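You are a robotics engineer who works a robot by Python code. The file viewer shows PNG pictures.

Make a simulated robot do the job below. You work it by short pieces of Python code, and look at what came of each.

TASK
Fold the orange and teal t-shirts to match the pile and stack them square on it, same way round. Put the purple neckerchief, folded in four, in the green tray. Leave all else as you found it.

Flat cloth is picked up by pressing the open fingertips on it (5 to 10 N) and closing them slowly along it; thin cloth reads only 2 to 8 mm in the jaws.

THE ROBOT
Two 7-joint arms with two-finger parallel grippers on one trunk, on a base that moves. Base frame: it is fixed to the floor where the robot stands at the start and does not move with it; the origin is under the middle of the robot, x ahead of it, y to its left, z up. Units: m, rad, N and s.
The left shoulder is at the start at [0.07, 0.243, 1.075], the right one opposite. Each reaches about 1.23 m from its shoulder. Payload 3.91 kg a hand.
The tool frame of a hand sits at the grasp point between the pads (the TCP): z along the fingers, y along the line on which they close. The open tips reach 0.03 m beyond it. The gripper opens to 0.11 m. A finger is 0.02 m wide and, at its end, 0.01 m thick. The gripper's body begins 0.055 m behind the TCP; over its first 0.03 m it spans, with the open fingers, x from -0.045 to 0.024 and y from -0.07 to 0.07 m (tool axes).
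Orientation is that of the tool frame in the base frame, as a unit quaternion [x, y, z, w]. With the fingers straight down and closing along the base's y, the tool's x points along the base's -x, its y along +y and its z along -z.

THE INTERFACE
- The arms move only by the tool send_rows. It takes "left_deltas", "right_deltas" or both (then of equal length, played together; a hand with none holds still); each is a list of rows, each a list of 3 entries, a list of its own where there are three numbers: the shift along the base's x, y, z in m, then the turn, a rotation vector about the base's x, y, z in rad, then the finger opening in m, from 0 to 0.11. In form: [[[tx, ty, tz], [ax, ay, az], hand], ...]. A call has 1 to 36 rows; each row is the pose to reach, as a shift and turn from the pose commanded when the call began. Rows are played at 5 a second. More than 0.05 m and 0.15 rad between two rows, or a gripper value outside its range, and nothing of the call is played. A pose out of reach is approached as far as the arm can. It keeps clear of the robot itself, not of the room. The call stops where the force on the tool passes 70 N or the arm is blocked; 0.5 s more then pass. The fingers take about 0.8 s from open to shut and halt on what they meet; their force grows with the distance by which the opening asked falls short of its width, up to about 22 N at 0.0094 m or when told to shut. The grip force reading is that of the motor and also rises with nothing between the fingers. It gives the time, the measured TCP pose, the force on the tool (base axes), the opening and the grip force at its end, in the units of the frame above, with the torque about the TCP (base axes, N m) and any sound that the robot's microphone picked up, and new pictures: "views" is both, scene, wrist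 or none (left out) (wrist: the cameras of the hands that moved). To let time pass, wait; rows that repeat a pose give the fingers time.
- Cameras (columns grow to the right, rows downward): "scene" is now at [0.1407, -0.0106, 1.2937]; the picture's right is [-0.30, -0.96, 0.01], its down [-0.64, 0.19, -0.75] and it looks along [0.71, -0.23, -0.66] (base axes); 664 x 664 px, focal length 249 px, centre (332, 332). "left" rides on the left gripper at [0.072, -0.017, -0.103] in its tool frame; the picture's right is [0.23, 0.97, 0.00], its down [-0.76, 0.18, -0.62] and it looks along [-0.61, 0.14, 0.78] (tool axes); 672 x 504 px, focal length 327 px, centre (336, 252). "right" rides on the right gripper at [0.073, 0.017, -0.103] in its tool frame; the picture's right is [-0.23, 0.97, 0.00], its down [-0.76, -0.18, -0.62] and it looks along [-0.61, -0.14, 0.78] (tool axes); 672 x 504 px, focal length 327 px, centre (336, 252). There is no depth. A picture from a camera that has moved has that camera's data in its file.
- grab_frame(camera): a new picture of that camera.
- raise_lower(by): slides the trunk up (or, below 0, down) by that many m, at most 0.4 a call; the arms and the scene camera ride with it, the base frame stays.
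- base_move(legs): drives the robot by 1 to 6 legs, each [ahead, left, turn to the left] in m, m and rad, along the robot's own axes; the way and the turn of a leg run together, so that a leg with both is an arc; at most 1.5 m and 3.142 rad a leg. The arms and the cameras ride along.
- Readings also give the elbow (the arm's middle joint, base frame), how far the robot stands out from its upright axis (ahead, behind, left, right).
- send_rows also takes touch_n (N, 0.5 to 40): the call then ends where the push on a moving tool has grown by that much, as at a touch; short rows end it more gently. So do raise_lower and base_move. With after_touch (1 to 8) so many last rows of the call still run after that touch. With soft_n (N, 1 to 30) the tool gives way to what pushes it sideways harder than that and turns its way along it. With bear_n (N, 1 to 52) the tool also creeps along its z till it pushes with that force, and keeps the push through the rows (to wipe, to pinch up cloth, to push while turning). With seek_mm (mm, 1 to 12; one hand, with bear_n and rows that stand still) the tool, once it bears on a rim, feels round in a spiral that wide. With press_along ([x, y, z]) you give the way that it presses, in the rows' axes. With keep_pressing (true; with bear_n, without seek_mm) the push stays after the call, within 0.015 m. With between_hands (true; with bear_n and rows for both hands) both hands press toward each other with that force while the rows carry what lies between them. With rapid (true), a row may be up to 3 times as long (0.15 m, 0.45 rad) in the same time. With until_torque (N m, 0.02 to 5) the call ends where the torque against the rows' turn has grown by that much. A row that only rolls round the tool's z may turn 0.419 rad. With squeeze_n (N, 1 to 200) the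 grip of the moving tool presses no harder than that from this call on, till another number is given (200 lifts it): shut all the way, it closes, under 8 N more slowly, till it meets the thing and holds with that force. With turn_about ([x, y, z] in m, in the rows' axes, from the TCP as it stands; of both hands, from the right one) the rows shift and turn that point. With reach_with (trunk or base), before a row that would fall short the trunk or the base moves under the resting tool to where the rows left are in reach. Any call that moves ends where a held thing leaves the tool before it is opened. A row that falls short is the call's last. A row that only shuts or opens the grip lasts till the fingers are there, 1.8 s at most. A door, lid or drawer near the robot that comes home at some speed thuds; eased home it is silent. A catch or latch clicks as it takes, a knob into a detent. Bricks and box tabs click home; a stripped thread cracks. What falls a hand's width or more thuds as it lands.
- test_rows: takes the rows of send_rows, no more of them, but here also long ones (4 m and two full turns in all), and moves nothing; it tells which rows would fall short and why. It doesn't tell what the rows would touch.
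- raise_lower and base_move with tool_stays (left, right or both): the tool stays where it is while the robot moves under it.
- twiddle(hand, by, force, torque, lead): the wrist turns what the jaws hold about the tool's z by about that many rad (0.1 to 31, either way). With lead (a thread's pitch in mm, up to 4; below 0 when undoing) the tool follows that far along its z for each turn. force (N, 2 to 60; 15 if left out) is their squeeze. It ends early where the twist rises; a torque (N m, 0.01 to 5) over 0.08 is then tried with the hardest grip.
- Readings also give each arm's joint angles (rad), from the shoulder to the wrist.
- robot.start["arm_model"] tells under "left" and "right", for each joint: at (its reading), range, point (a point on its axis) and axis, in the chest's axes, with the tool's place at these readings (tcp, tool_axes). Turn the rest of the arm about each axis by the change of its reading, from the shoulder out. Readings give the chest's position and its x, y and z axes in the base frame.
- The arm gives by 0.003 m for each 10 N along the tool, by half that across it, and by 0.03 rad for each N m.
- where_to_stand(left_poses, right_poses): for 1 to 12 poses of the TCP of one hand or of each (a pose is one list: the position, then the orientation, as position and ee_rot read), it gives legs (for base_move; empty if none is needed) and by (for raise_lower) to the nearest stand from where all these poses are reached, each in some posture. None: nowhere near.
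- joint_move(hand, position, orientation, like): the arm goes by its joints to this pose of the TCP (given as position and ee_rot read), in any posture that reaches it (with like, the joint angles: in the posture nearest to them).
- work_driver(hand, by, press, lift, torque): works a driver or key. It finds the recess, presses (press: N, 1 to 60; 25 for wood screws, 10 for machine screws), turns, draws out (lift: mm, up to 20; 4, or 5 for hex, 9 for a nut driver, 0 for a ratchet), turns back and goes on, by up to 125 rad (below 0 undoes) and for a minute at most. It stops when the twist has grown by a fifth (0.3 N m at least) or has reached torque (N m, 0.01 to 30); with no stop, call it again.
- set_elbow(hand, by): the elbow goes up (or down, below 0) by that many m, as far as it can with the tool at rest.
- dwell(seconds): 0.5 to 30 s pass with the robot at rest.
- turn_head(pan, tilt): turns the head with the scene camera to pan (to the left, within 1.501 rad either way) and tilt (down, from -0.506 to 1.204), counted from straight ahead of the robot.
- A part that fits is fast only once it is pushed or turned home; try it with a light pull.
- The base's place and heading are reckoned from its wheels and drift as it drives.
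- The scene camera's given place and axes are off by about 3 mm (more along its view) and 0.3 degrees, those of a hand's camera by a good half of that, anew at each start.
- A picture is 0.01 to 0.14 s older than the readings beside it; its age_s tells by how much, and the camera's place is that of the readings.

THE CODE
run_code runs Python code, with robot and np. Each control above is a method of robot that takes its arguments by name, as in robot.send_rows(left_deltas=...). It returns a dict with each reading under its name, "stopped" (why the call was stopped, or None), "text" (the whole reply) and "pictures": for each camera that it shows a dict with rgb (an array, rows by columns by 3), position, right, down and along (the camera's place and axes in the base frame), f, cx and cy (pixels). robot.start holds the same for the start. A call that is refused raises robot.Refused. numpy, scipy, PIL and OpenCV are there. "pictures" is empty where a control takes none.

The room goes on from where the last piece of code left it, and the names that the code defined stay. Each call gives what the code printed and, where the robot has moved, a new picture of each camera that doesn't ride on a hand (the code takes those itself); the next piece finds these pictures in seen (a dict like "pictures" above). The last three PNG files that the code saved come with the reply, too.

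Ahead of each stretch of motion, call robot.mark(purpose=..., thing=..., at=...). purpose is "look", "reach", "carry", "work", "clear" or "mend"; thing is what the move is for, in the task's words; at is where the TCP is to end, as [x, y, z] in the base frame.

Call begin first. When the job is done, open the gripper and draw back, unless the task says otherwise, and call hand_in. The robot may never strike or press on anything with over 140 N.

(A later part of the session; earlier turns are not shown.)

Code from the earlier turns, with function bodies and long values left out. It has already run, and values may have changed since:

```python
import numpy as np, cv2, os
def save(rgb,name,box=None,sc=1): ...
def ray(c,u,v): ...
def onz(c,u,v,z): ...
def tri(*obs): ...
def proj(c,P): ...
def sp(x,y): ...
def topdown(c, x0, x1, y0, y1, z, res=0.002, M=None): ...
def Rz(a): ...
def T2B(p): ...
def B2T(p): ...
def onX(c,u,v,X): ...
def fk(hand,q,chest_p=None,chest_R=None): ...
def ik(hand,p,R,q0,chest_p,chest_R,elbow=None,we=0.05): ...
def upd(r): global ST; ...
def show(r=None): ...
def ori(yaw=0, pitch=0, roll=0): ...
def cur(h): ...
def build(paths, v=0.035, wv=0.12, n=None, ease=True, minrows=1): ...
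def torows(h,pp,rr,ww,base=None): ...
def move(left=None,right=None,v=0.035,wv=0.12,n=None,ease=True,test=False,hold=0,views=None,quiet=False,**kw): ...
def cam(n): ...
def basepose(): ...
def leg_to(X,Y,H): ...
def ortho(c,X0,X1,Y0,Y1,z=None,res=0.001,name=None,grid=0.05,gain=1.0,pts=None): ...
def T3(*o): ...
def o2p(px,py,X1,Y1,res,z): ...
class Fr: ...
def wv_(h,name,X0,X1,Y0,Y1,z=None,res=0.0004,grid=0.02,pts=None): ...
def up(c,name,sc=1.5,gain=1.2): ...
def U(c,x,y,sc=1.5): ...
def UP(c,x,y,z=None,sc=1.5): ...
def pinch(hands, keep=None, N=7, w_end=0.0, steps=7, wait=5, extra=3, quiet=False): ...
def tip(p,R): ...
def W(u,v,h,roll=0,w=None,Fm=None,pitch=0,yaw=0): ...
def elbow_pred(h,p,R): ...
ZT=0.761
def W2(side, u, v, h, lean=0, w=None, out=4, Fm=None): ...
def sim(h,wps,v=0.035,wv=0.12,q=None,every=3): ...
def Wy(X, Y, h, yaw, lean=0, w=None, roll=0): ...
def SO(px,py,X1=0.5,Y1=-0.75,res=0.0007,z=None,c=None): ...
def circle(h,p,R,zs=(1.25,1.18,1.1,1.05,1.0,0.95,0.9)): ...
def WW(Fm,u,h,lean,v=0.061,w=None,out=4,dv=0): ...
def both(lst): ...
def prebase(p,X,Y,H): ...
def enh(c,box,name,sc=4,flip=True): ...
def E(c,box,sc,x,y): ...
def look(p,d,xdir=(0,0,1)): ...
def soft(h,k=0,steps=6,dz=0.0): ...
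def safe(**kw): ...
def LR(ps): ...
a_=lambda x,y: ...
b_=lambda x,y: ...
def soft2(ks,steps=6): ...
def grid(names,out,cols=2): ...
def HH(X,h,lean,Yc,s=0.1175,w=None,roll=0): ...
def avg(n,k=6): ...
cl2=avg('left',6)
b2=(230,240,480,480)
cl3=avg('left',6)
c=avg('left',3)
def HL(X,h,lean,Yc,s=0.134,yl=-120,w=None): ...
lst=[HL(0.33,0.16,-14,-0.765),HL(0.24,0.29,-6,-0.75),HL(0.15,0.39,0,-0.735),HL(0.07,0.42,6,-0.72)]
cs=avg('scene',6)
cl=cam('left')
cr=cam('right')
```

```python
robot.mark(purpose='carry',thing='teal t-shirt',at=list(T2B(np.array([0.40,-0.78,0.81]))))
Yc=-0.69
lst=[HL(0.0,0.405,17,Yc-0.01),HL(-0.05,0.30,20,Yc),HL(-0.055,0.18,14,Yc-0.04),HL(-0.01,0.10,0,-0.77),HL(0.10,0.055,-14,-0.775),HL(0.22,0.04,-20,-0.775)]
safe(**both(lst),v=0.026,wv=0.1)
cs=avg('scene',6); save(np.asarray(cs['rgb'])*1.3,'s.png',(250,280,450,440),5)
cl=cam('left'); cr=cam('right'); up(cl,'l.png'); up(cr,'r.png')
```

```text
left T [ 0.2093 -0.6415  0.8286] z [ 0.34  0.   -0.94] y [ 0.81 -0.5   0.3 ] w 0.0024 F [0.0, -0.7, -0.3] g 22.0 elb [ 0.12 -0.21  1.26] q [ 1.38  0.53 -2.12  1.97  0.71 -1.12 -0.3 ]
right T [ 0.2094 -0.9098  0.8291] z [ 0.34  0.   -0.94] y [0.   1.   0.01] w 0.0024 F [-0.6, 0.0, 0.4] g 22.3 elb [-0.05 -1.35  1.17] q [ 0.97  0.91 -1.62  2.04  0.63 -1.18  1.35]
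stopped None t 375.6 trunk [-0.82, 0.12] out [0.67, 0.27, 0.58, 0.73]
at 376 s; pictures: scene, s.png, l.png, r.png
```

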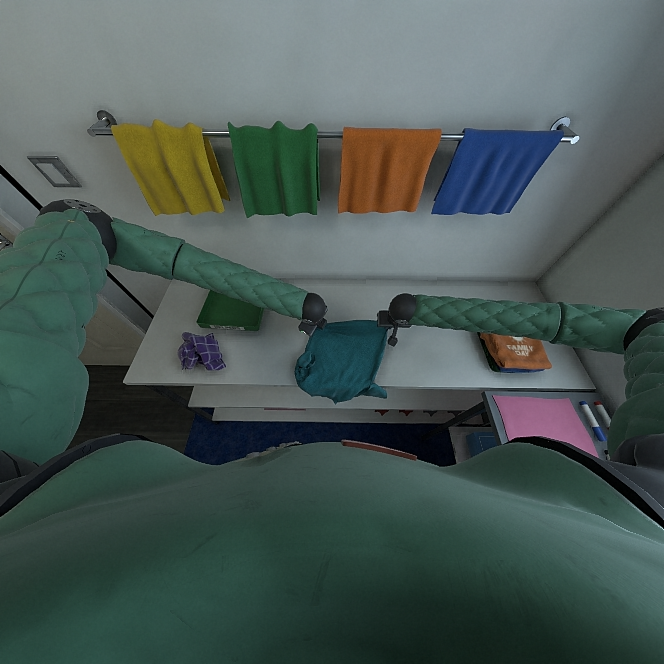

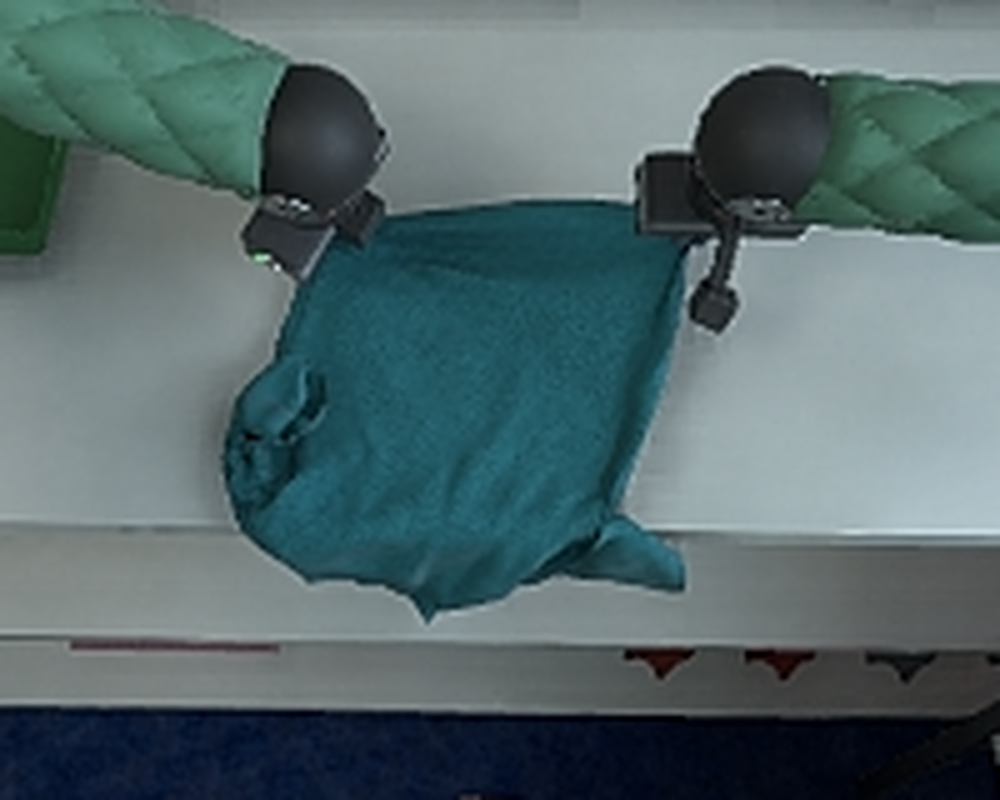

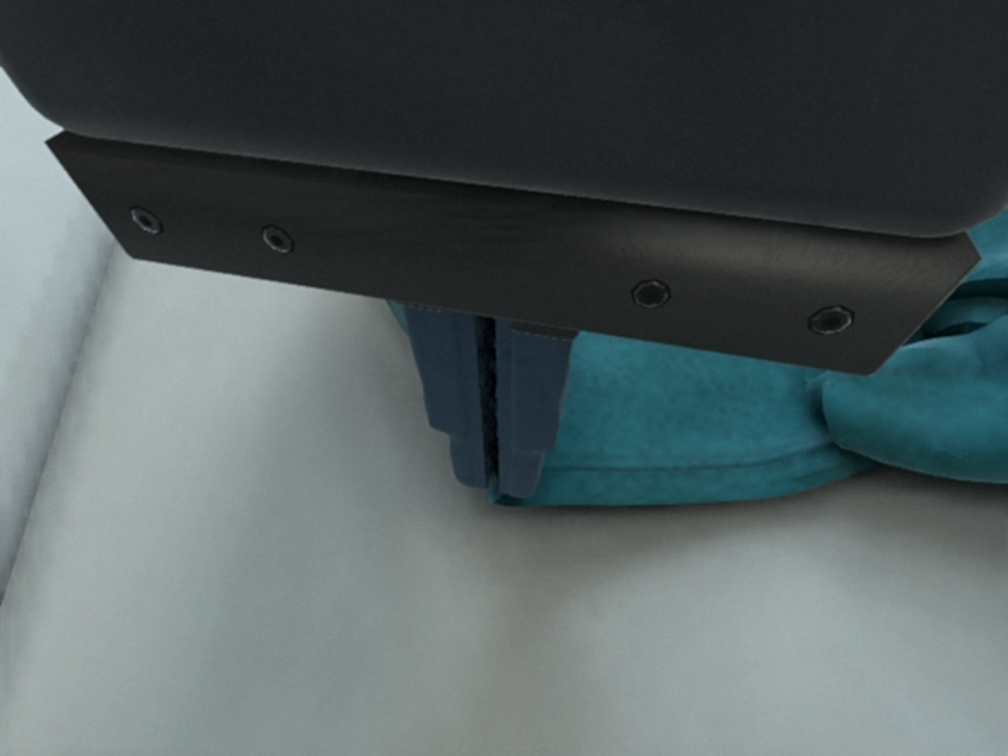

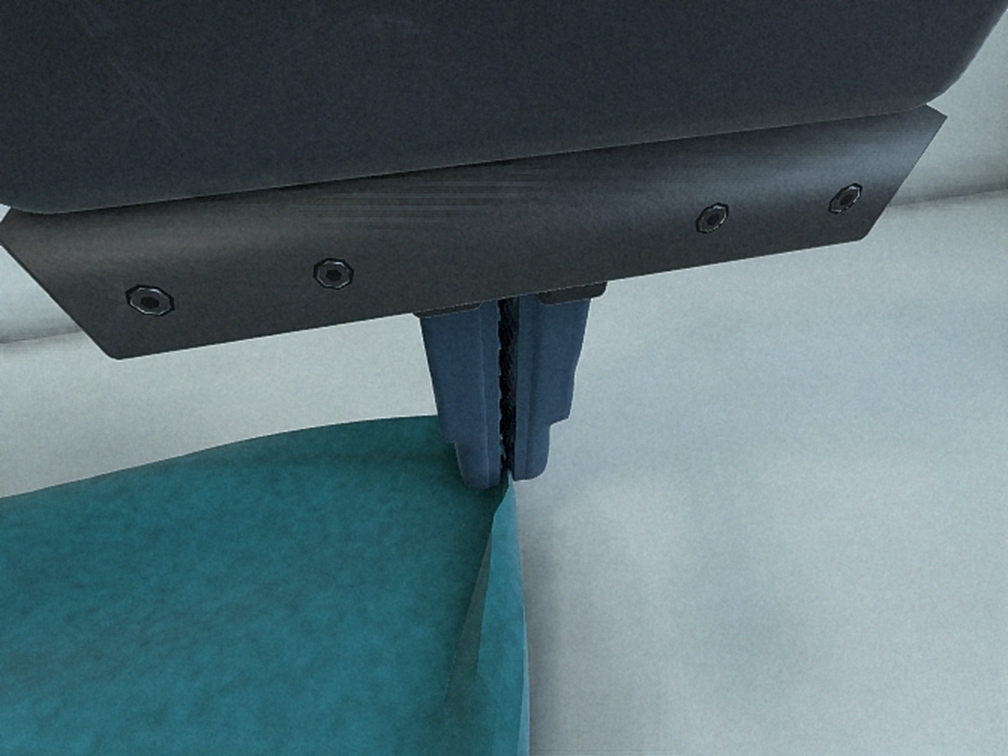

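```python
lst=[HL(0.32,0.03,-24,-0.775),HL(0.415,0.016,-26,-0.775)]
safe(**both(lst),v=0.026,wv=0.1)
cs=avg('scene',8); ortho(cs,0.0,0.48,-1.05,-0.48,ZT+0.008,0.0006,'o.png',gain=1.5)
cl=cam('left'); up(cl,'l.png')
```

```text
left T [ 0.4024 -0.6415  0.8047] z [ 0.44  0.   -0.9 ] y [ 0.78 -0.5   0.38] w 0.0024 F [-0.1, -0.6, 0.0] g 21.7 elb [ 0.14 -0.26  1.26] q [ 1.38  0.42 -2.09  1.56  0.81 -0.91 -0.52]
right T [ 0.4022 -0.909   0.8041] z [ 0.44 -0.01 -0.9 ] y [ 0.    1.   -0.01] w 0.0024 F [0.0, 0.5, 0.4] g 21.8 elb [ 0.02 -1.27  1.16] q [ 1.04  0.73 -1.59  1.62  0.68 -1.02  1.17]
stopped None t 378.7 trunk [-0.82, 0.12] out [0.85, 0.27, 0.53, 0.66]
at 379 s; pictures: scene, o.png, l.png
```

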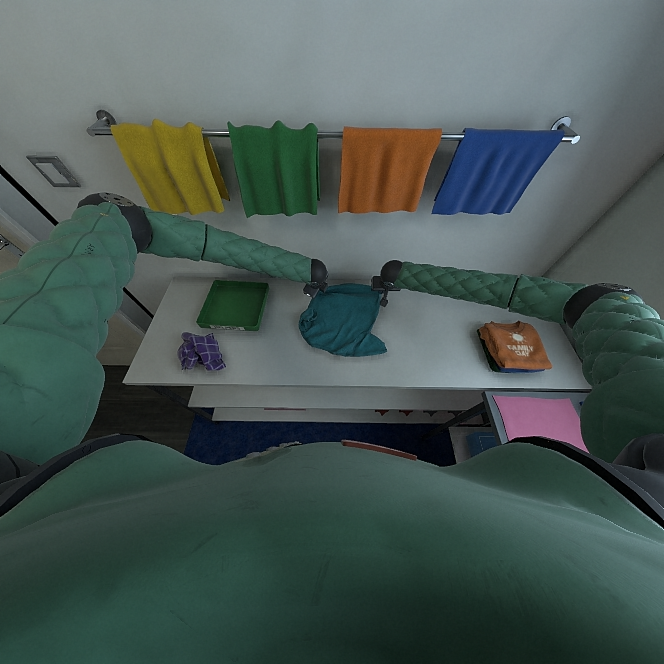

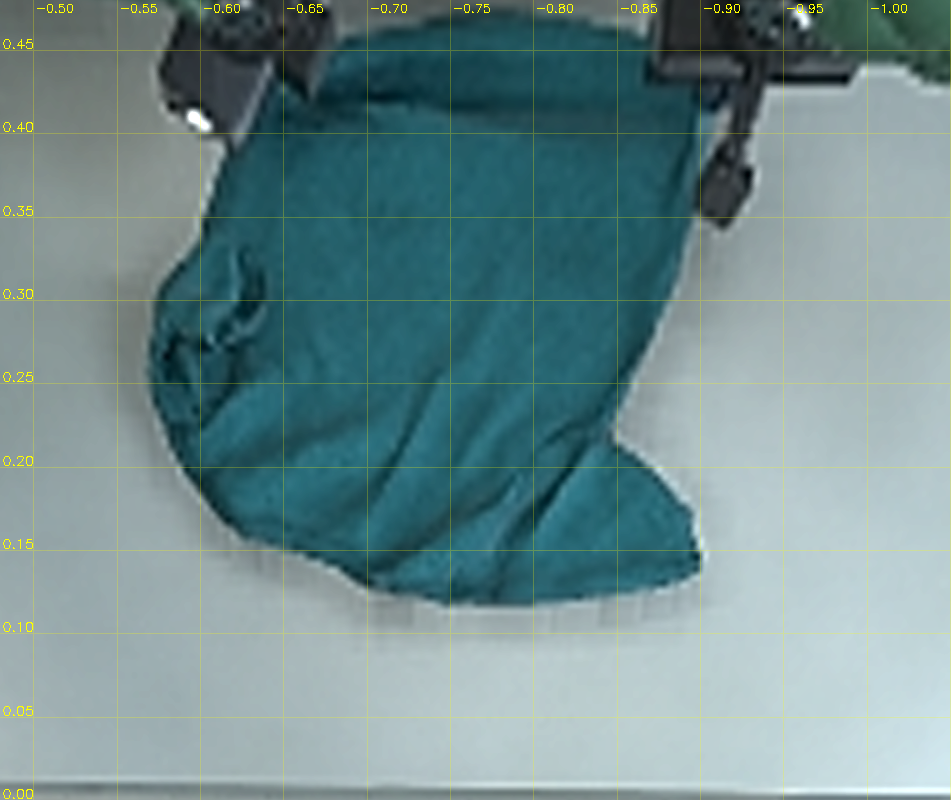

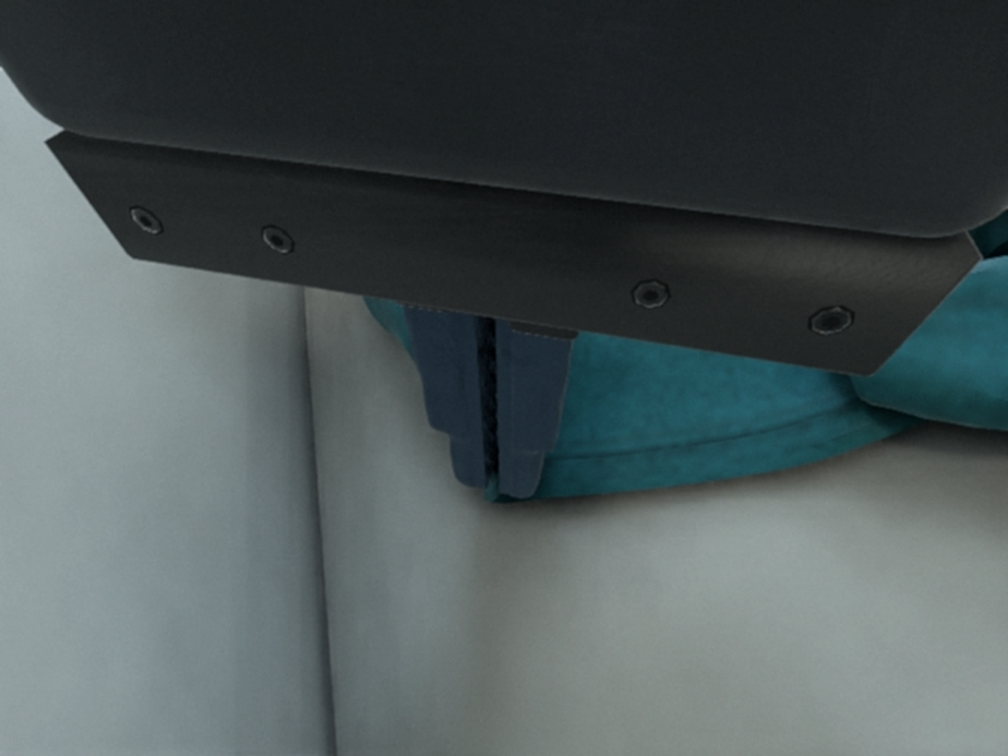

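```python
robot.mark(purpose='reach',thing='teal t-shirt left sleeve',at=list(T2B(np.array([0.27,-0.60,0.82]))))
move(left=[Wy(0.415,-0.641,0.017,-120,-26,0.026)],n=3,quiet=True)
safe(left=[Wy(0.415,-0.635,0.06,-112,-24,0.03),Wy(0.33,-0.61,0.13,-60,-10,0.04),Wy(0.235,-0.60,0.13,-10,4,0.05)],v=0.03,wv=0.14)
cs=avg('scene',8); ortho(cs,0.0,0.48,-1.05,-0.48,ZT+0.008,0.0006,'o.png',gain=1.5)
cl=avg('left',5); up(cl,'l.png',gain=1.4); enh(cl,(230,250,500,504),'e.png',3.8)
```

```text
left T [ 0.2367 -0.5995  0.9209] z [-0.07  0.01 -1.  ] y [ 0.17  0.98 -0.  ] w 0.0502 F [-0.1, 0.0, 0.1] g 0.0 elb [ 0.07 -0.15  1.25] q [ 1.3   0.68 -1.75  1.91  1.3  -1.35  1.11]
right T [ 0.4023 -0.9087  0.8037] z [ 0.44 -0.01 -0.9 ] y [ 0.    1.   -0.01] w 0.0024 F [0.2, 0.0, 0.7] g 21.8 elb [ 0.02 -1.27  1.16] q [ 1.04  0.72 -1.59  1.62  0.69 -1.02  1.17]
stopped None t 384.0 trunk [-0.82, 0.12] out [0.84, 0.27, 0.64, 0.66]
at 384 s; pictures: scene, o.png, l.png, e.png
```

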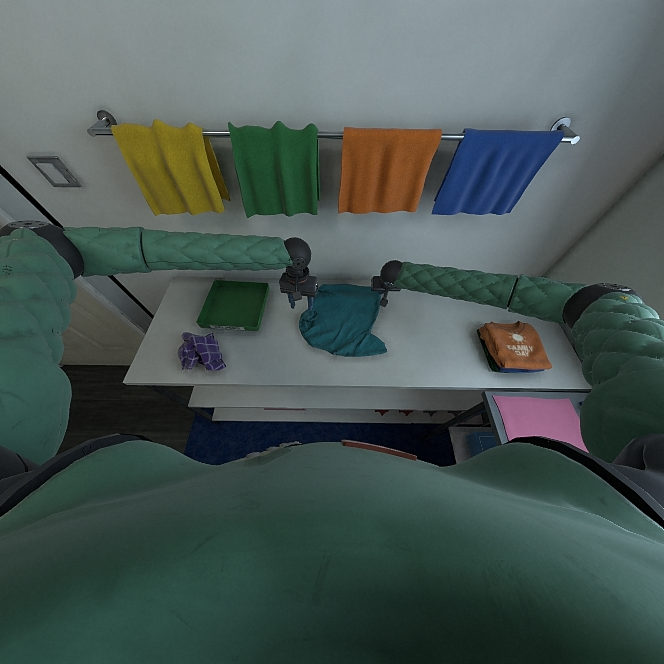

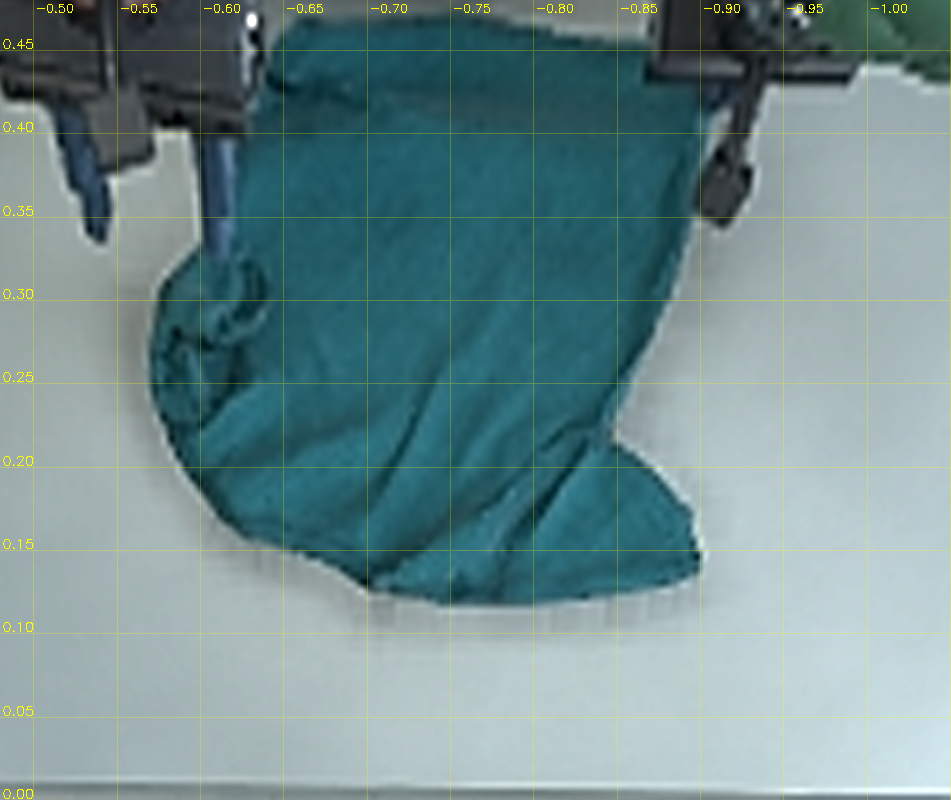

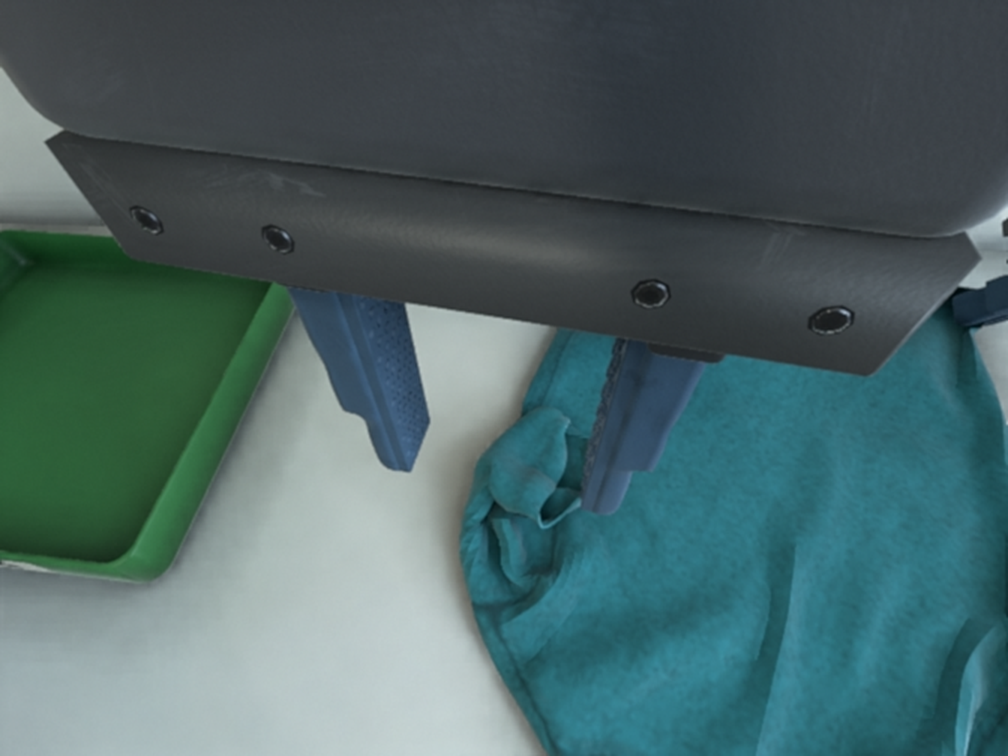

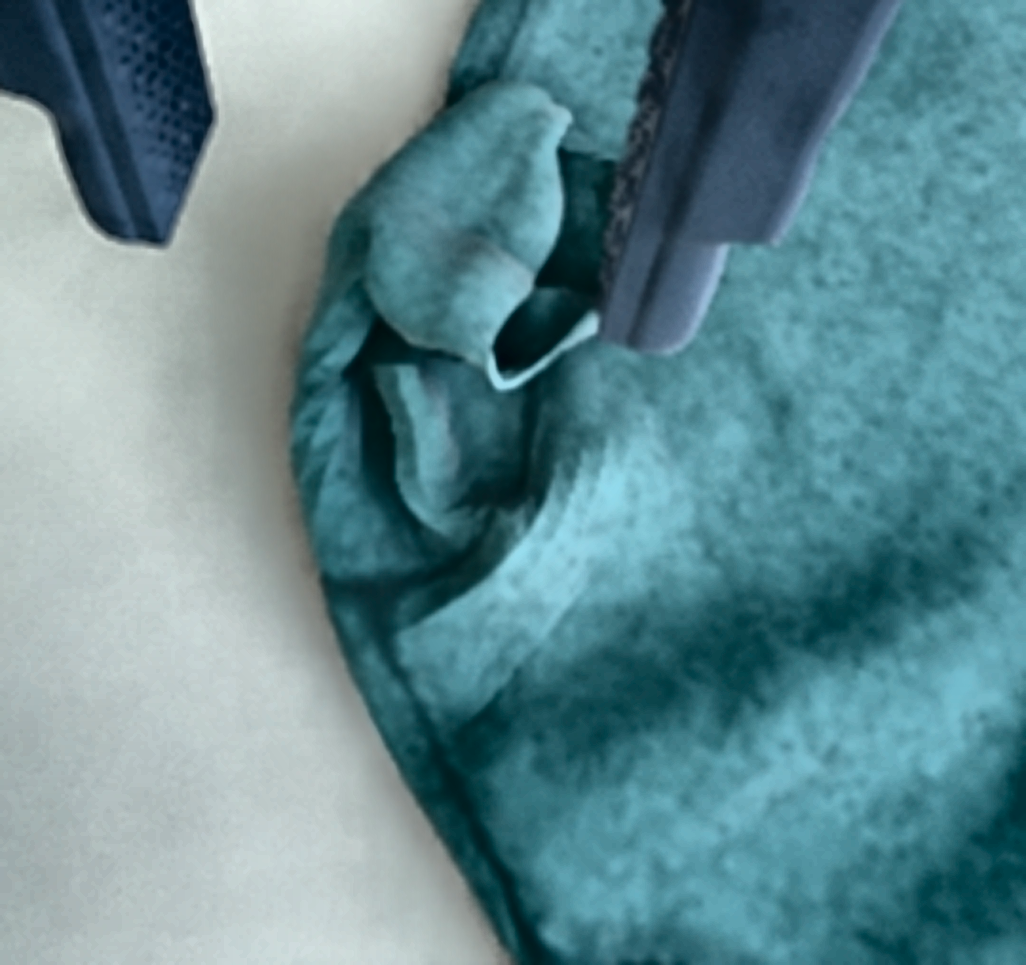

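```python
bb=(230,250,500,504); cl4=cl
for n,p in dict(c1=(568,115),c2=(500,385),c3=(600,320),mid=(470,230),left=(335,225),pit=(450,530),sh=(325,580)).items():
    print(n,[B2T(onz(*E(cl,bb,3.8,*p),ZT+h)).round(3) for h in(0.01,0.025,0.04)])
enh(cs,(290,295,340,350),'e.png',16,flip=False)
```

```text
c1 [array([ 0.32 , -0.633,  0.771]), array([ 0.311, -0.632,  0.786]), array([ 0.302, -0.63 ,  0.801])]
c2 [array([ 0.254, -0.618,  0.771]), array([ 0.249, -0.617,  0.786]), array([ 0.244, -0.616,  0.801])]
c3 [array([ 0.269, -0.639,  0.771]), array([ 0.263, -0.637,  0.786]), array([ 0.258, -0.635,  0.801])]
mid [array([ 0.289, -0.611,  0.771]), array([ 0.282, -0.61 ,  0.786]), array([ 0.275, -0.61 ,  0.801])]
left [array([ 0.289, -0.58 ,  0.771]), array([ 0.282, -0.582,  0.786]), array([ 0.275, -0.583,  0.801])]
pit [array([ 0.225, -0.608,  0.771]), array([ 0.222, -0.608,  0.786]), array([ 0.219, -0.608,  0.801])]
sh [array([ 0.215, -0.584,  0.771]), array([ 0.212, -0.586,  0.786]), array([ 0.21 , -0.587,  0.801])]
at 384 s; pictures: e.png
```

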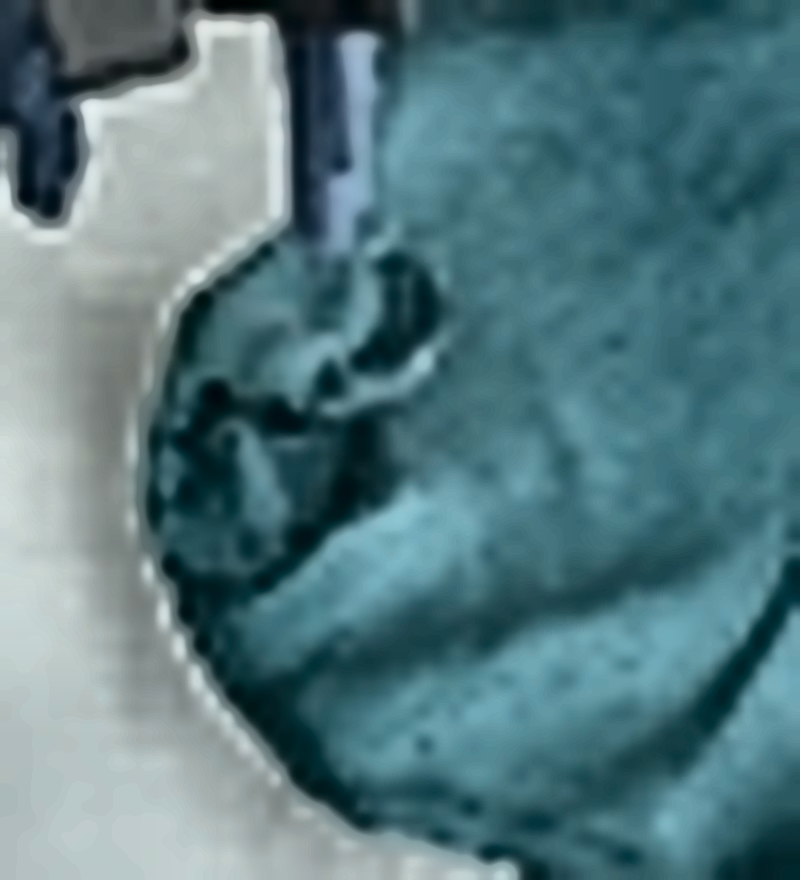

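```python
print(np.round(robot.start['arm_model']['left']['range'],2))
safe(left=[Wy(0.275,-0.625,0.085,-85,-4,0.05)],v=0.03,wv=0.14)
cl5=avg('left',5); up(cl5,'l.png',gain=1.4); b5=(230,270,530,504); enh(cl5,b5,'e.png',3.5)
```

```text
[[-1.15  2.97]
 [-0.4   2.57]
 [-2.57  2.57]
 [ 0.03  2.51]
 [-2.86  2.86]
 [-2.01  2.01]
 [-3.    3.  ]]
left T [ 0.2724 -0.6251  0.8763] z [ 0.07  0.   -1.  ] y [0.99 0.08 0.07] w 0.0502 F [-0.3, 0.2, 0.1] g 0.0 elb [ 0.11 -0.19  1.26] q [ 1.36  0.59 -1.9   1.83  1.19 -1.18 -0.13]
right T [ 0.4023 -0.9088  0.8038] z [ 0.44 -0.01 -0.9 ] y [ 0.    1.   -0.01] w 0.0024 F [0.0, 0.0, 1.0] g 22.0 elb [ 0.02 -1.27  1.16] q [ 1.04  0.73 -1.59  1.62  0.69 -1.02  1.17]
stopped None t 386.9 trunk [-0.82, 0.12] out [0.84, 0.27, 0.6, 0.66]
at 387 s; pictures: scene, l.png, e.png
```

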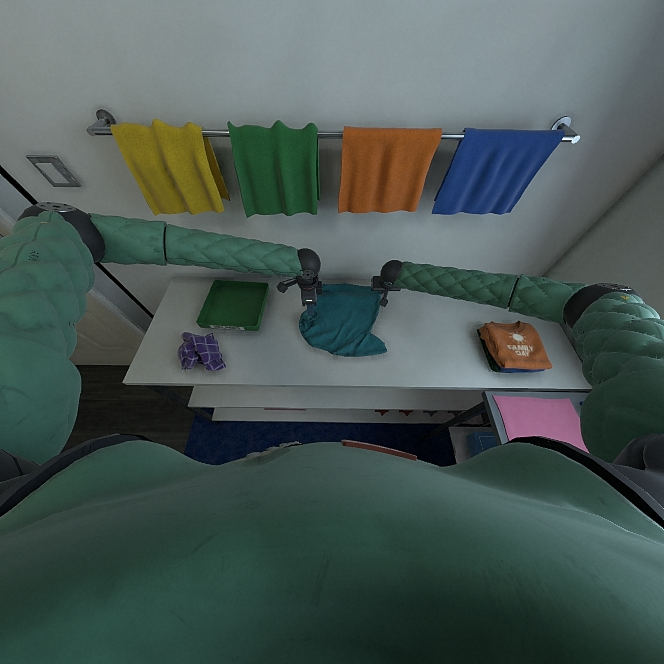

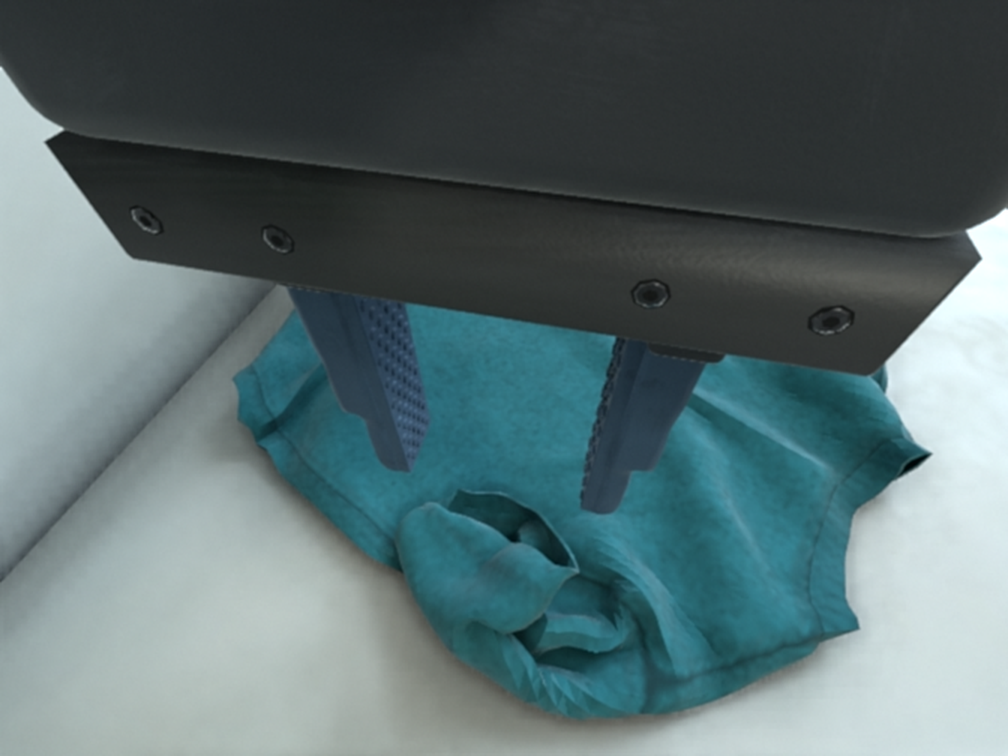

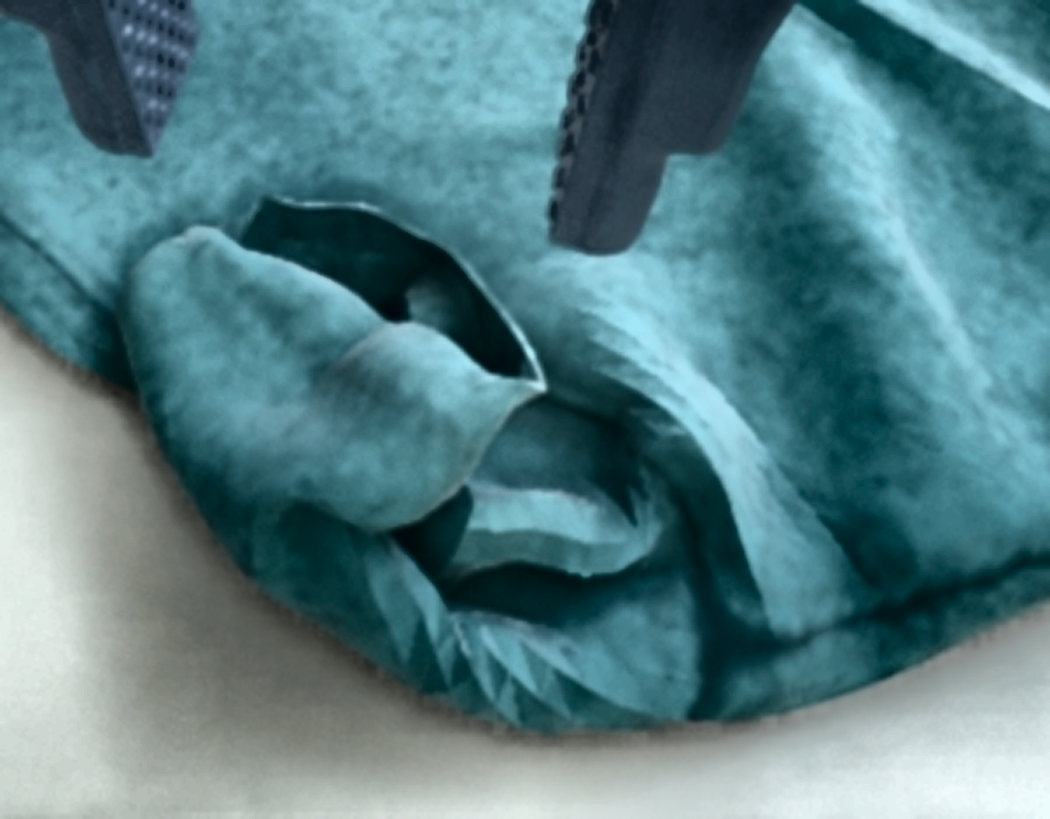

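```python
for n,a,b in[('c2',(543,388),(500,387)),('c1',(190,230),(568,115)),('mid',(400,322),(533,280)),('low',(440,250),(600,320))]:
    print(n,T3(E(cl5,b5,3.5,*a),E(cl4,bb,3.8,*b)))
for n,p in dict(collarL=(858,628),collarR=(930,455),sh=(645,690),hemL=(235,378),hem2=(256,440)).items(): print(n,UP(cl5,*p,ZT+0.006))
```

```text
c2 (array([ 0.2475, -0.6169,  0.7909]), 0.0003)
c1 (array([ 0.3207, -0.6338,  0.7699]), 0.0006)
mid (array([ 0.274 , -0.6243,  0.7805]), 0.0004)
low (array([ 0.2701, -0.6402,  0.7743]), 0.0026)
collarL [ 0.1427 -0.6348  0.767 ]
collarR [ 0.1032 -0.7241  0.767 ]
sh [ 0.2159 -0.5909  0.767 ]
hemL [ 0.4638 -0.6764  0.767 ]
hem2 [ 0.4243 -0.643   0.767 ]
at 387 s; pictures: none, as the robot has not moved
```

```python
safe(left=[Wy(0.269,-0.626,0.05,-25,-2,0.042),Wy(0.268,-0.626,0.013,-17,0,0.042)],v=0.02,wv=0.14,quiet=True)
c=avg('left',3); enh(c,(200,200,480,460),'e.png',3.5)
soft('left',0,6); show()
robot.mark(purpose='work',thing='teal t-shirt left sleeve',at=list(T2B(np.array([0.20,-0.54,0.84]))))
safe(left=[Wy(0.262,-0.612,0.045,-17,0),Wy(0.245,-0.575,0.075,-20,0,roll=-5)],v=0.02,wv=0.12)
cl=avg('left',3); up(cl,'l.png',gain=1.4)
cs=avg('scene',8); ortho(cs,0.0,0.48,-1.05,-0.45,ZT+0.008,0.0006,'o.png',gain=1.5)
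```

```text
left T [ 0.268  -0.6257  0.8038] z [-0. -0. -1.] y [ 0.29  0.96 -0.01] w 0.0035 F [0.1, -0.1, 0.8] g 20.9 elb [ 0.08 -0.19  1.18] q [ 1.16  0.57 -1.77  1.71  1.14 -1.22  0.96]
right T [ 0.4023 -0.9089  0.8037] z [ 0.44 -0.01 -0.9 ] y [ 0.    1.   -0.01] w 0.0024 F [-0.2, 0.2, 0.1] g 21.6 elb [ 0.02 -1.27  1.16] q [ 1.04  0.72 -1.59  1.62  0.68 -1.02  1.17]
stopped None t 401.8 trunk [-0.82, 0.12] out [0.84, 0.27, 0.59, 0.66]
left T [ 0.2452 -0.5723  0.8659] z [-0.   -0.08 -1.  ] y [ 0.35  0.94 -0.08] w 0.0035 F [0.2, -0.3, 0.1] g 20.3 elb [ 0.05 -0.12  1.22] q [ 1.22  0.73 -1.75  1.88  1.2  -1.19  0.87]
right T [ 0.4022 -0.9088  0.8036] z [ 0.44 -0.01 -0.9 ] y [ 0.    1.   -0.01] w 0.0024 F [-0.2, 0.3, 0.2] g 21.8 elb [ 0.02 -1.27  1.16] q [ 1.04  0.72 -1.59  1.62  0.69 -1.02  1.17]
stopped None t 403.5 trunk [-0.82, 0.12] out [0.84, 0.27, 0.66, 0.66]
at 404 s; pictures: scene, e.png, l.png, o.png
```

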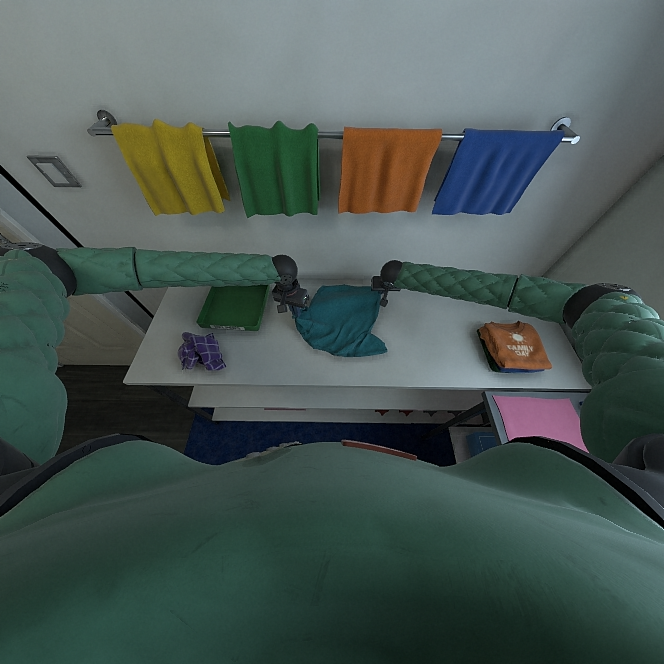

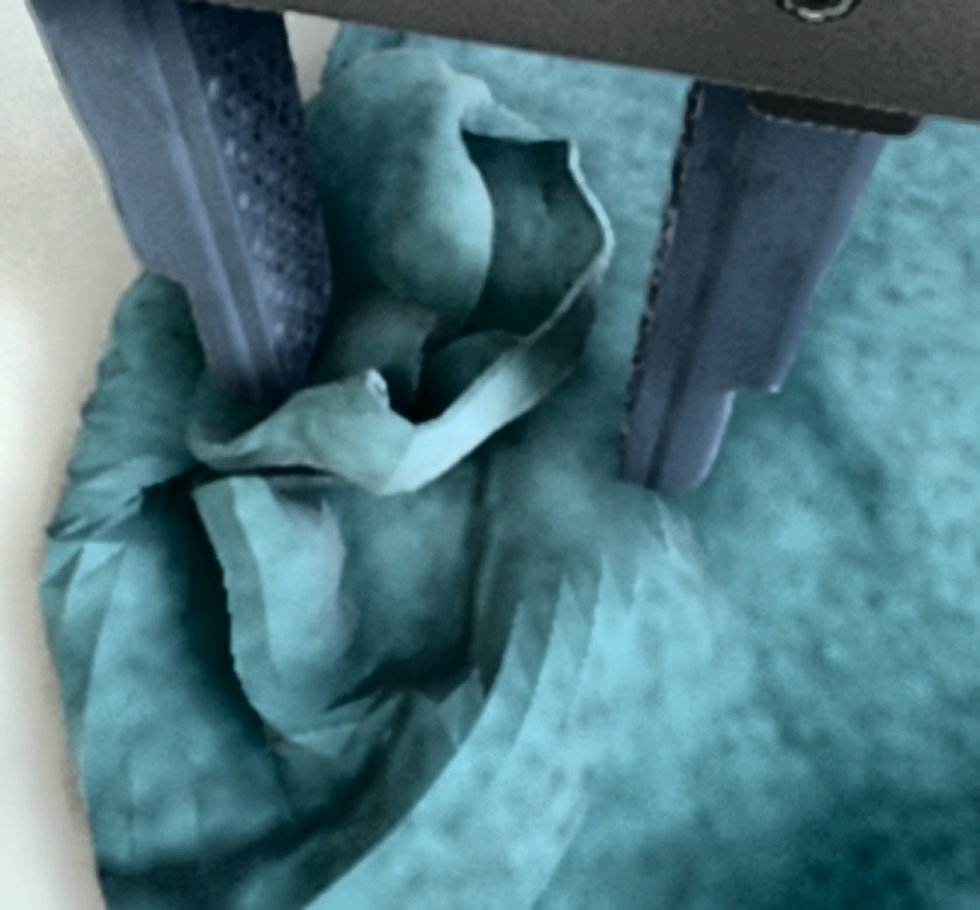

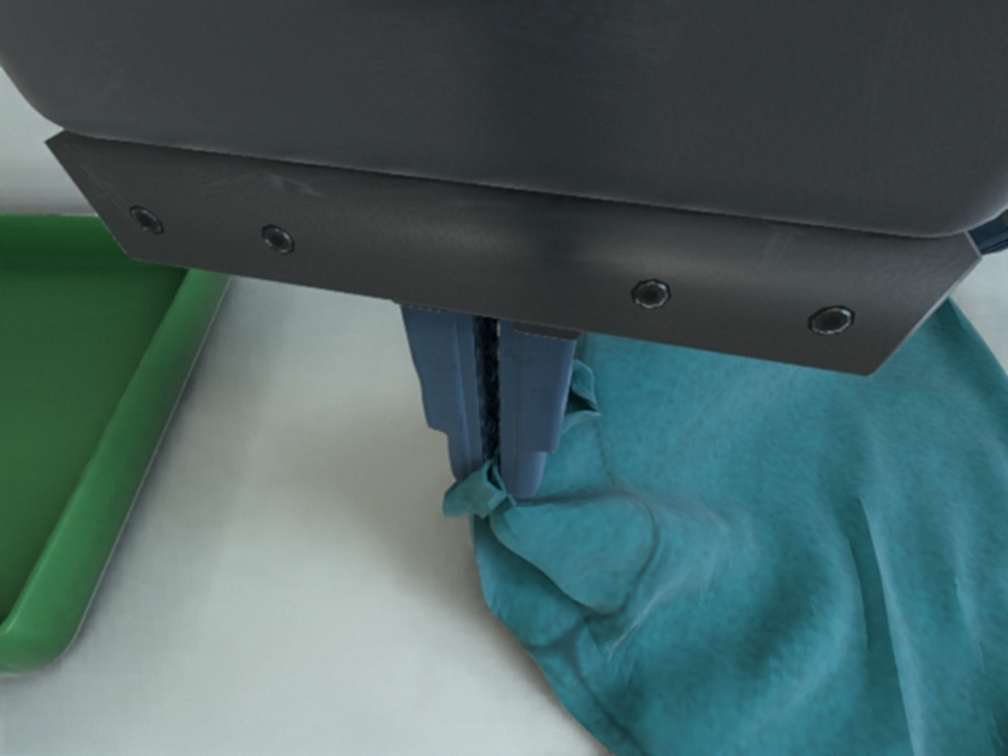

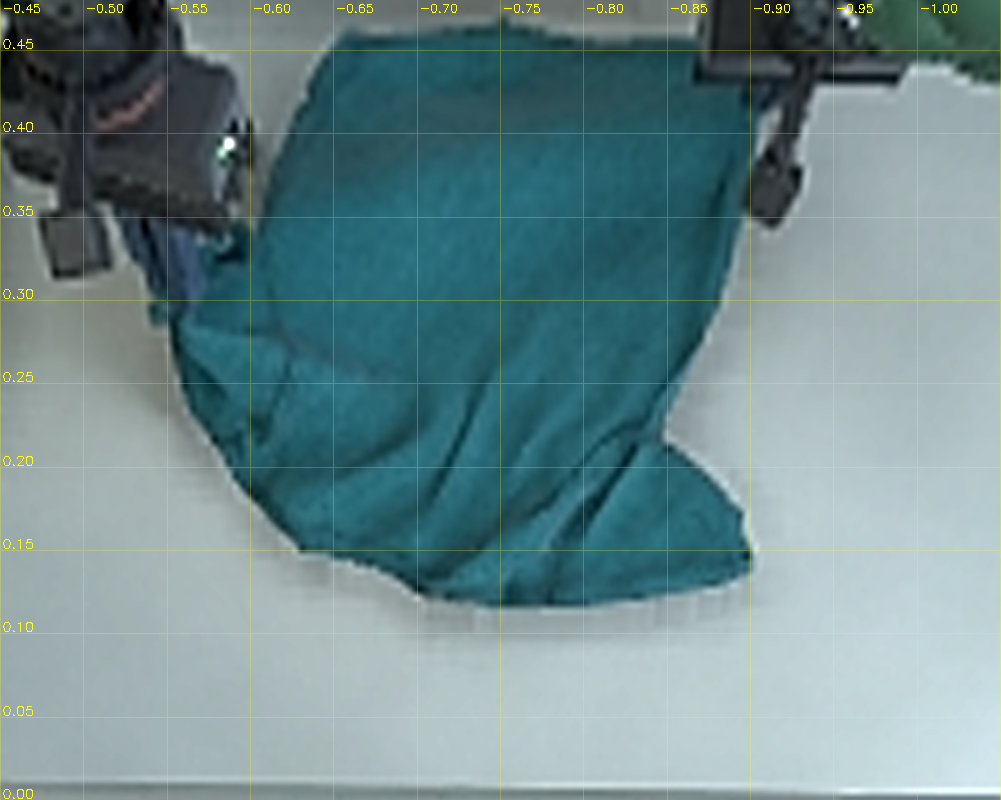

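```python
safe(left=[Wy(0.215,-0.54,0.055,-22,0,roll=-10),Wy(0.165,-0.535,0.035,-15,0,roll=-14)],v=0.018,wv=0.12)
cl=avg('left',3); up(cl,'l.png',gain=1.4)
cs=avg('scene',8); ortho(cs,0.0,0.48,-1.05,-0.45,ZT+0.008,0.0006,'o.png',gain=1.5)
```

```text
left T [ 0.165  -0.5283  0.8246] z [ 0.01 -0.25 -0.97] y [ 0.26  0.94 -0.24] w 0.0035 F [3.2, -2.0, 0.1] g 20.7 elb [-0.03 -0.06  1.2 ] q [ 1.09  0.9  -1.75  2.    1.13 -0.98  0.92]
right T [ 0.4017 -0.9075  0.804 ] z [ 0.44 -0.01 -0.9 ] y [-0.    1.   -0.01] w 0.0024 F [-2.6, 1.7, 0.5] g 22.2 elb [ 0.02 -1.27  1.16] q [ 1.04  0.72 -1.59  1.62  0.69 -1.01  1.17]
stopped None t 405.8 trunk [-0.82, 0.12] out [0.84, 0.27, 0.73, 0.66]
at 407 s; pictures: scene, l.png, o.png
```

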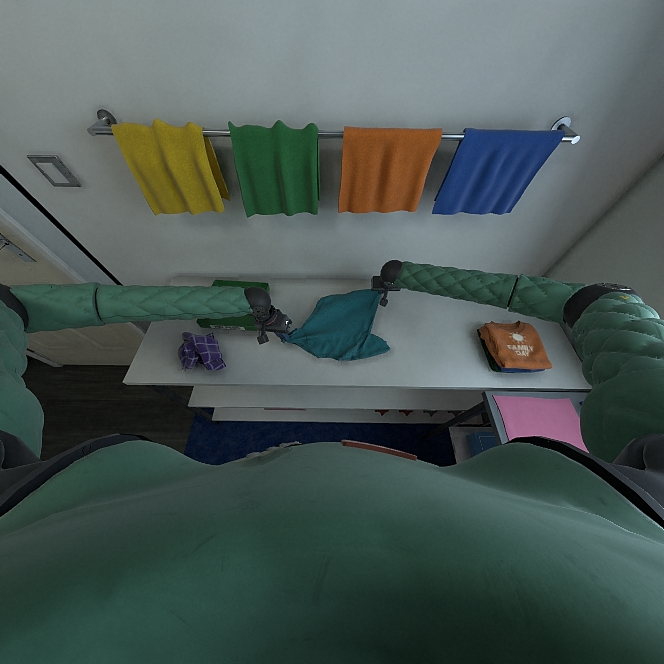

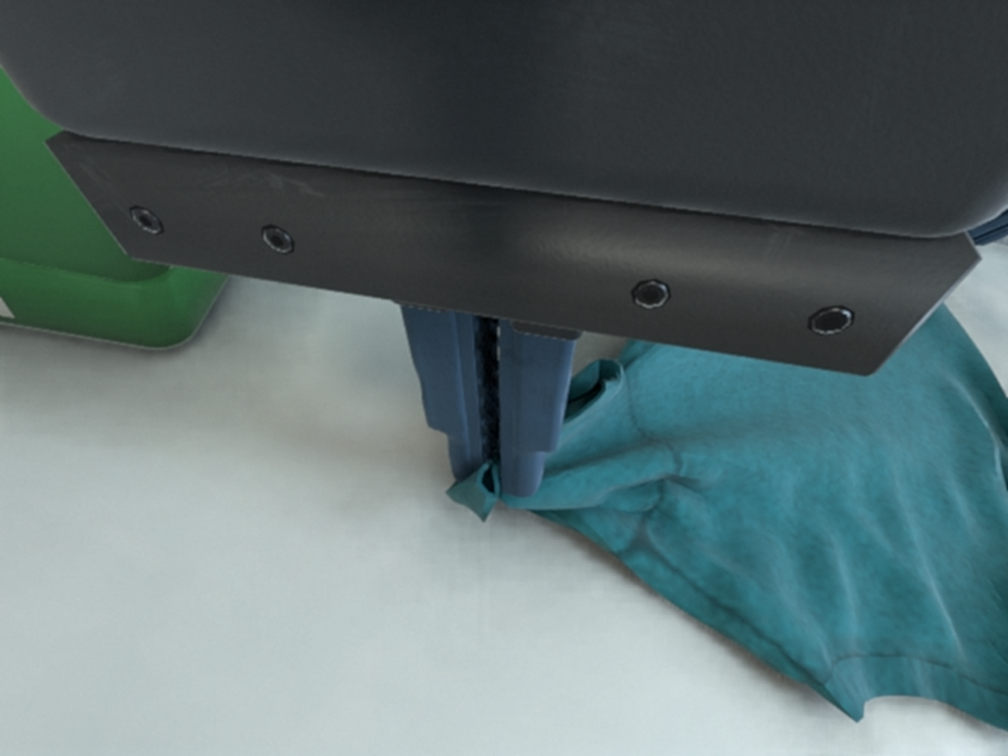

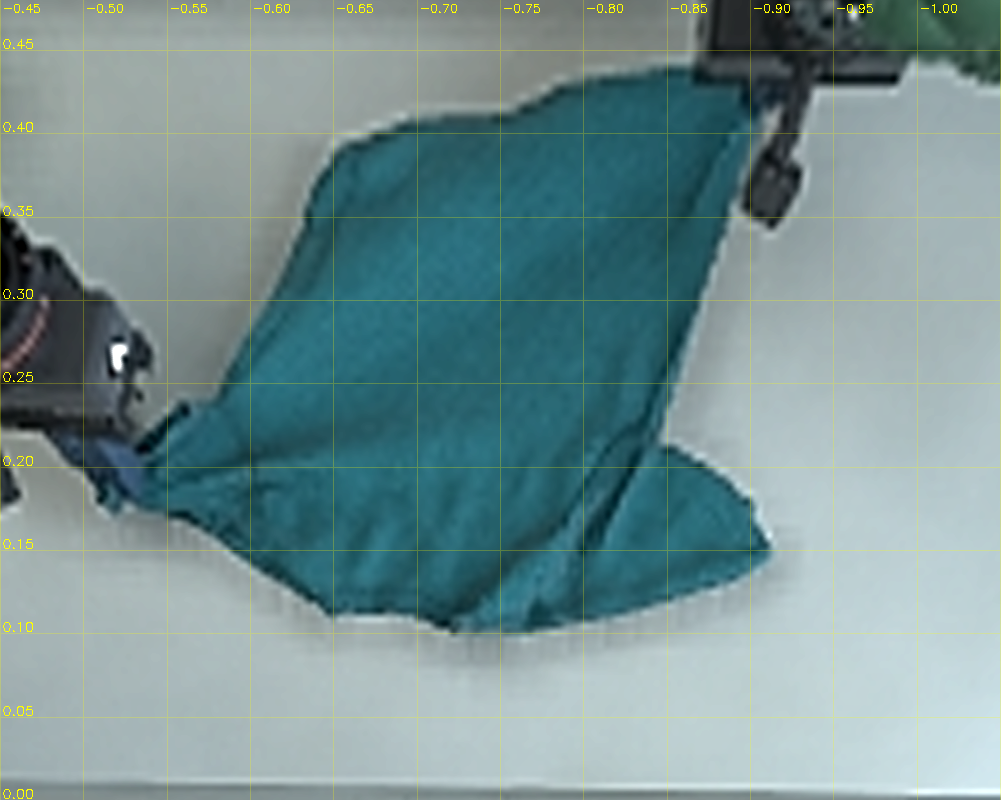

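```python
safe(left=[Wy(0.171,-0.545,0.014,-15,0,roll=-14)],right=[Wy(0.415,-0.909,0.014,0,-26)],n=4,quiet=True)
robot.mark(purpose='reach',thing='teal t-shirt right sleeve',at=list(T2B(np.array([0.15,-0.89,0.80]))))
move(right=[Wy(0.415,-0.909,0.015,0,-26,0.028)],n=3,quiet=True)
safe(right=[Wy(0.415,-0.912,0.06,0,-24,0.03),Wy(0.33,-0.88,0.17,0,-8,0.04),Wy(0.20,-0.86,0.19,0,4,0.05)],v=0.035,wv=0.14)
cs=avg('scene',8); ortho(cs,0.0,0.48,-1.05,-0.45,ZT+0.008,0.0006,'o.png',gain=1.5)
cr=avg('right',5); up(cr,'r.png',gain=1.5); enh(cr,(60,200,460,504),'e.png',2.6)
```

```text
left T [ 0.1716 -0.5366  0.8043] z [-0.   -0.24 -0.97] y [ 0.25  0.94 -0.23] w 0.0035 F [-0.3, 0.0, 0.5] g 20.0 elb [-0.02 -0.07  1.19] q [ 1.07  0.86 -1.75  1.96  1.12 -0.98  0.92]
right T [ 0.2027 -0.8597  0.981 ] z [-0.07 -0.01 -1.  ] y [-0.    1.   -0.01] w 0.0484 F [0.3, -0.4, 0.1] g 0.1 elb [ 0.01 -1.32  1.23] q [ 1.2   0.83 -1.54  2.06  1.29 -1.5   1.24]
stopped None t 411.6 trunk [-0.82, 0.12] out [0.7, 0.27, 0.72, 0.7]
at 412 s; pictures: scene, o.png, r.png, e.png
```

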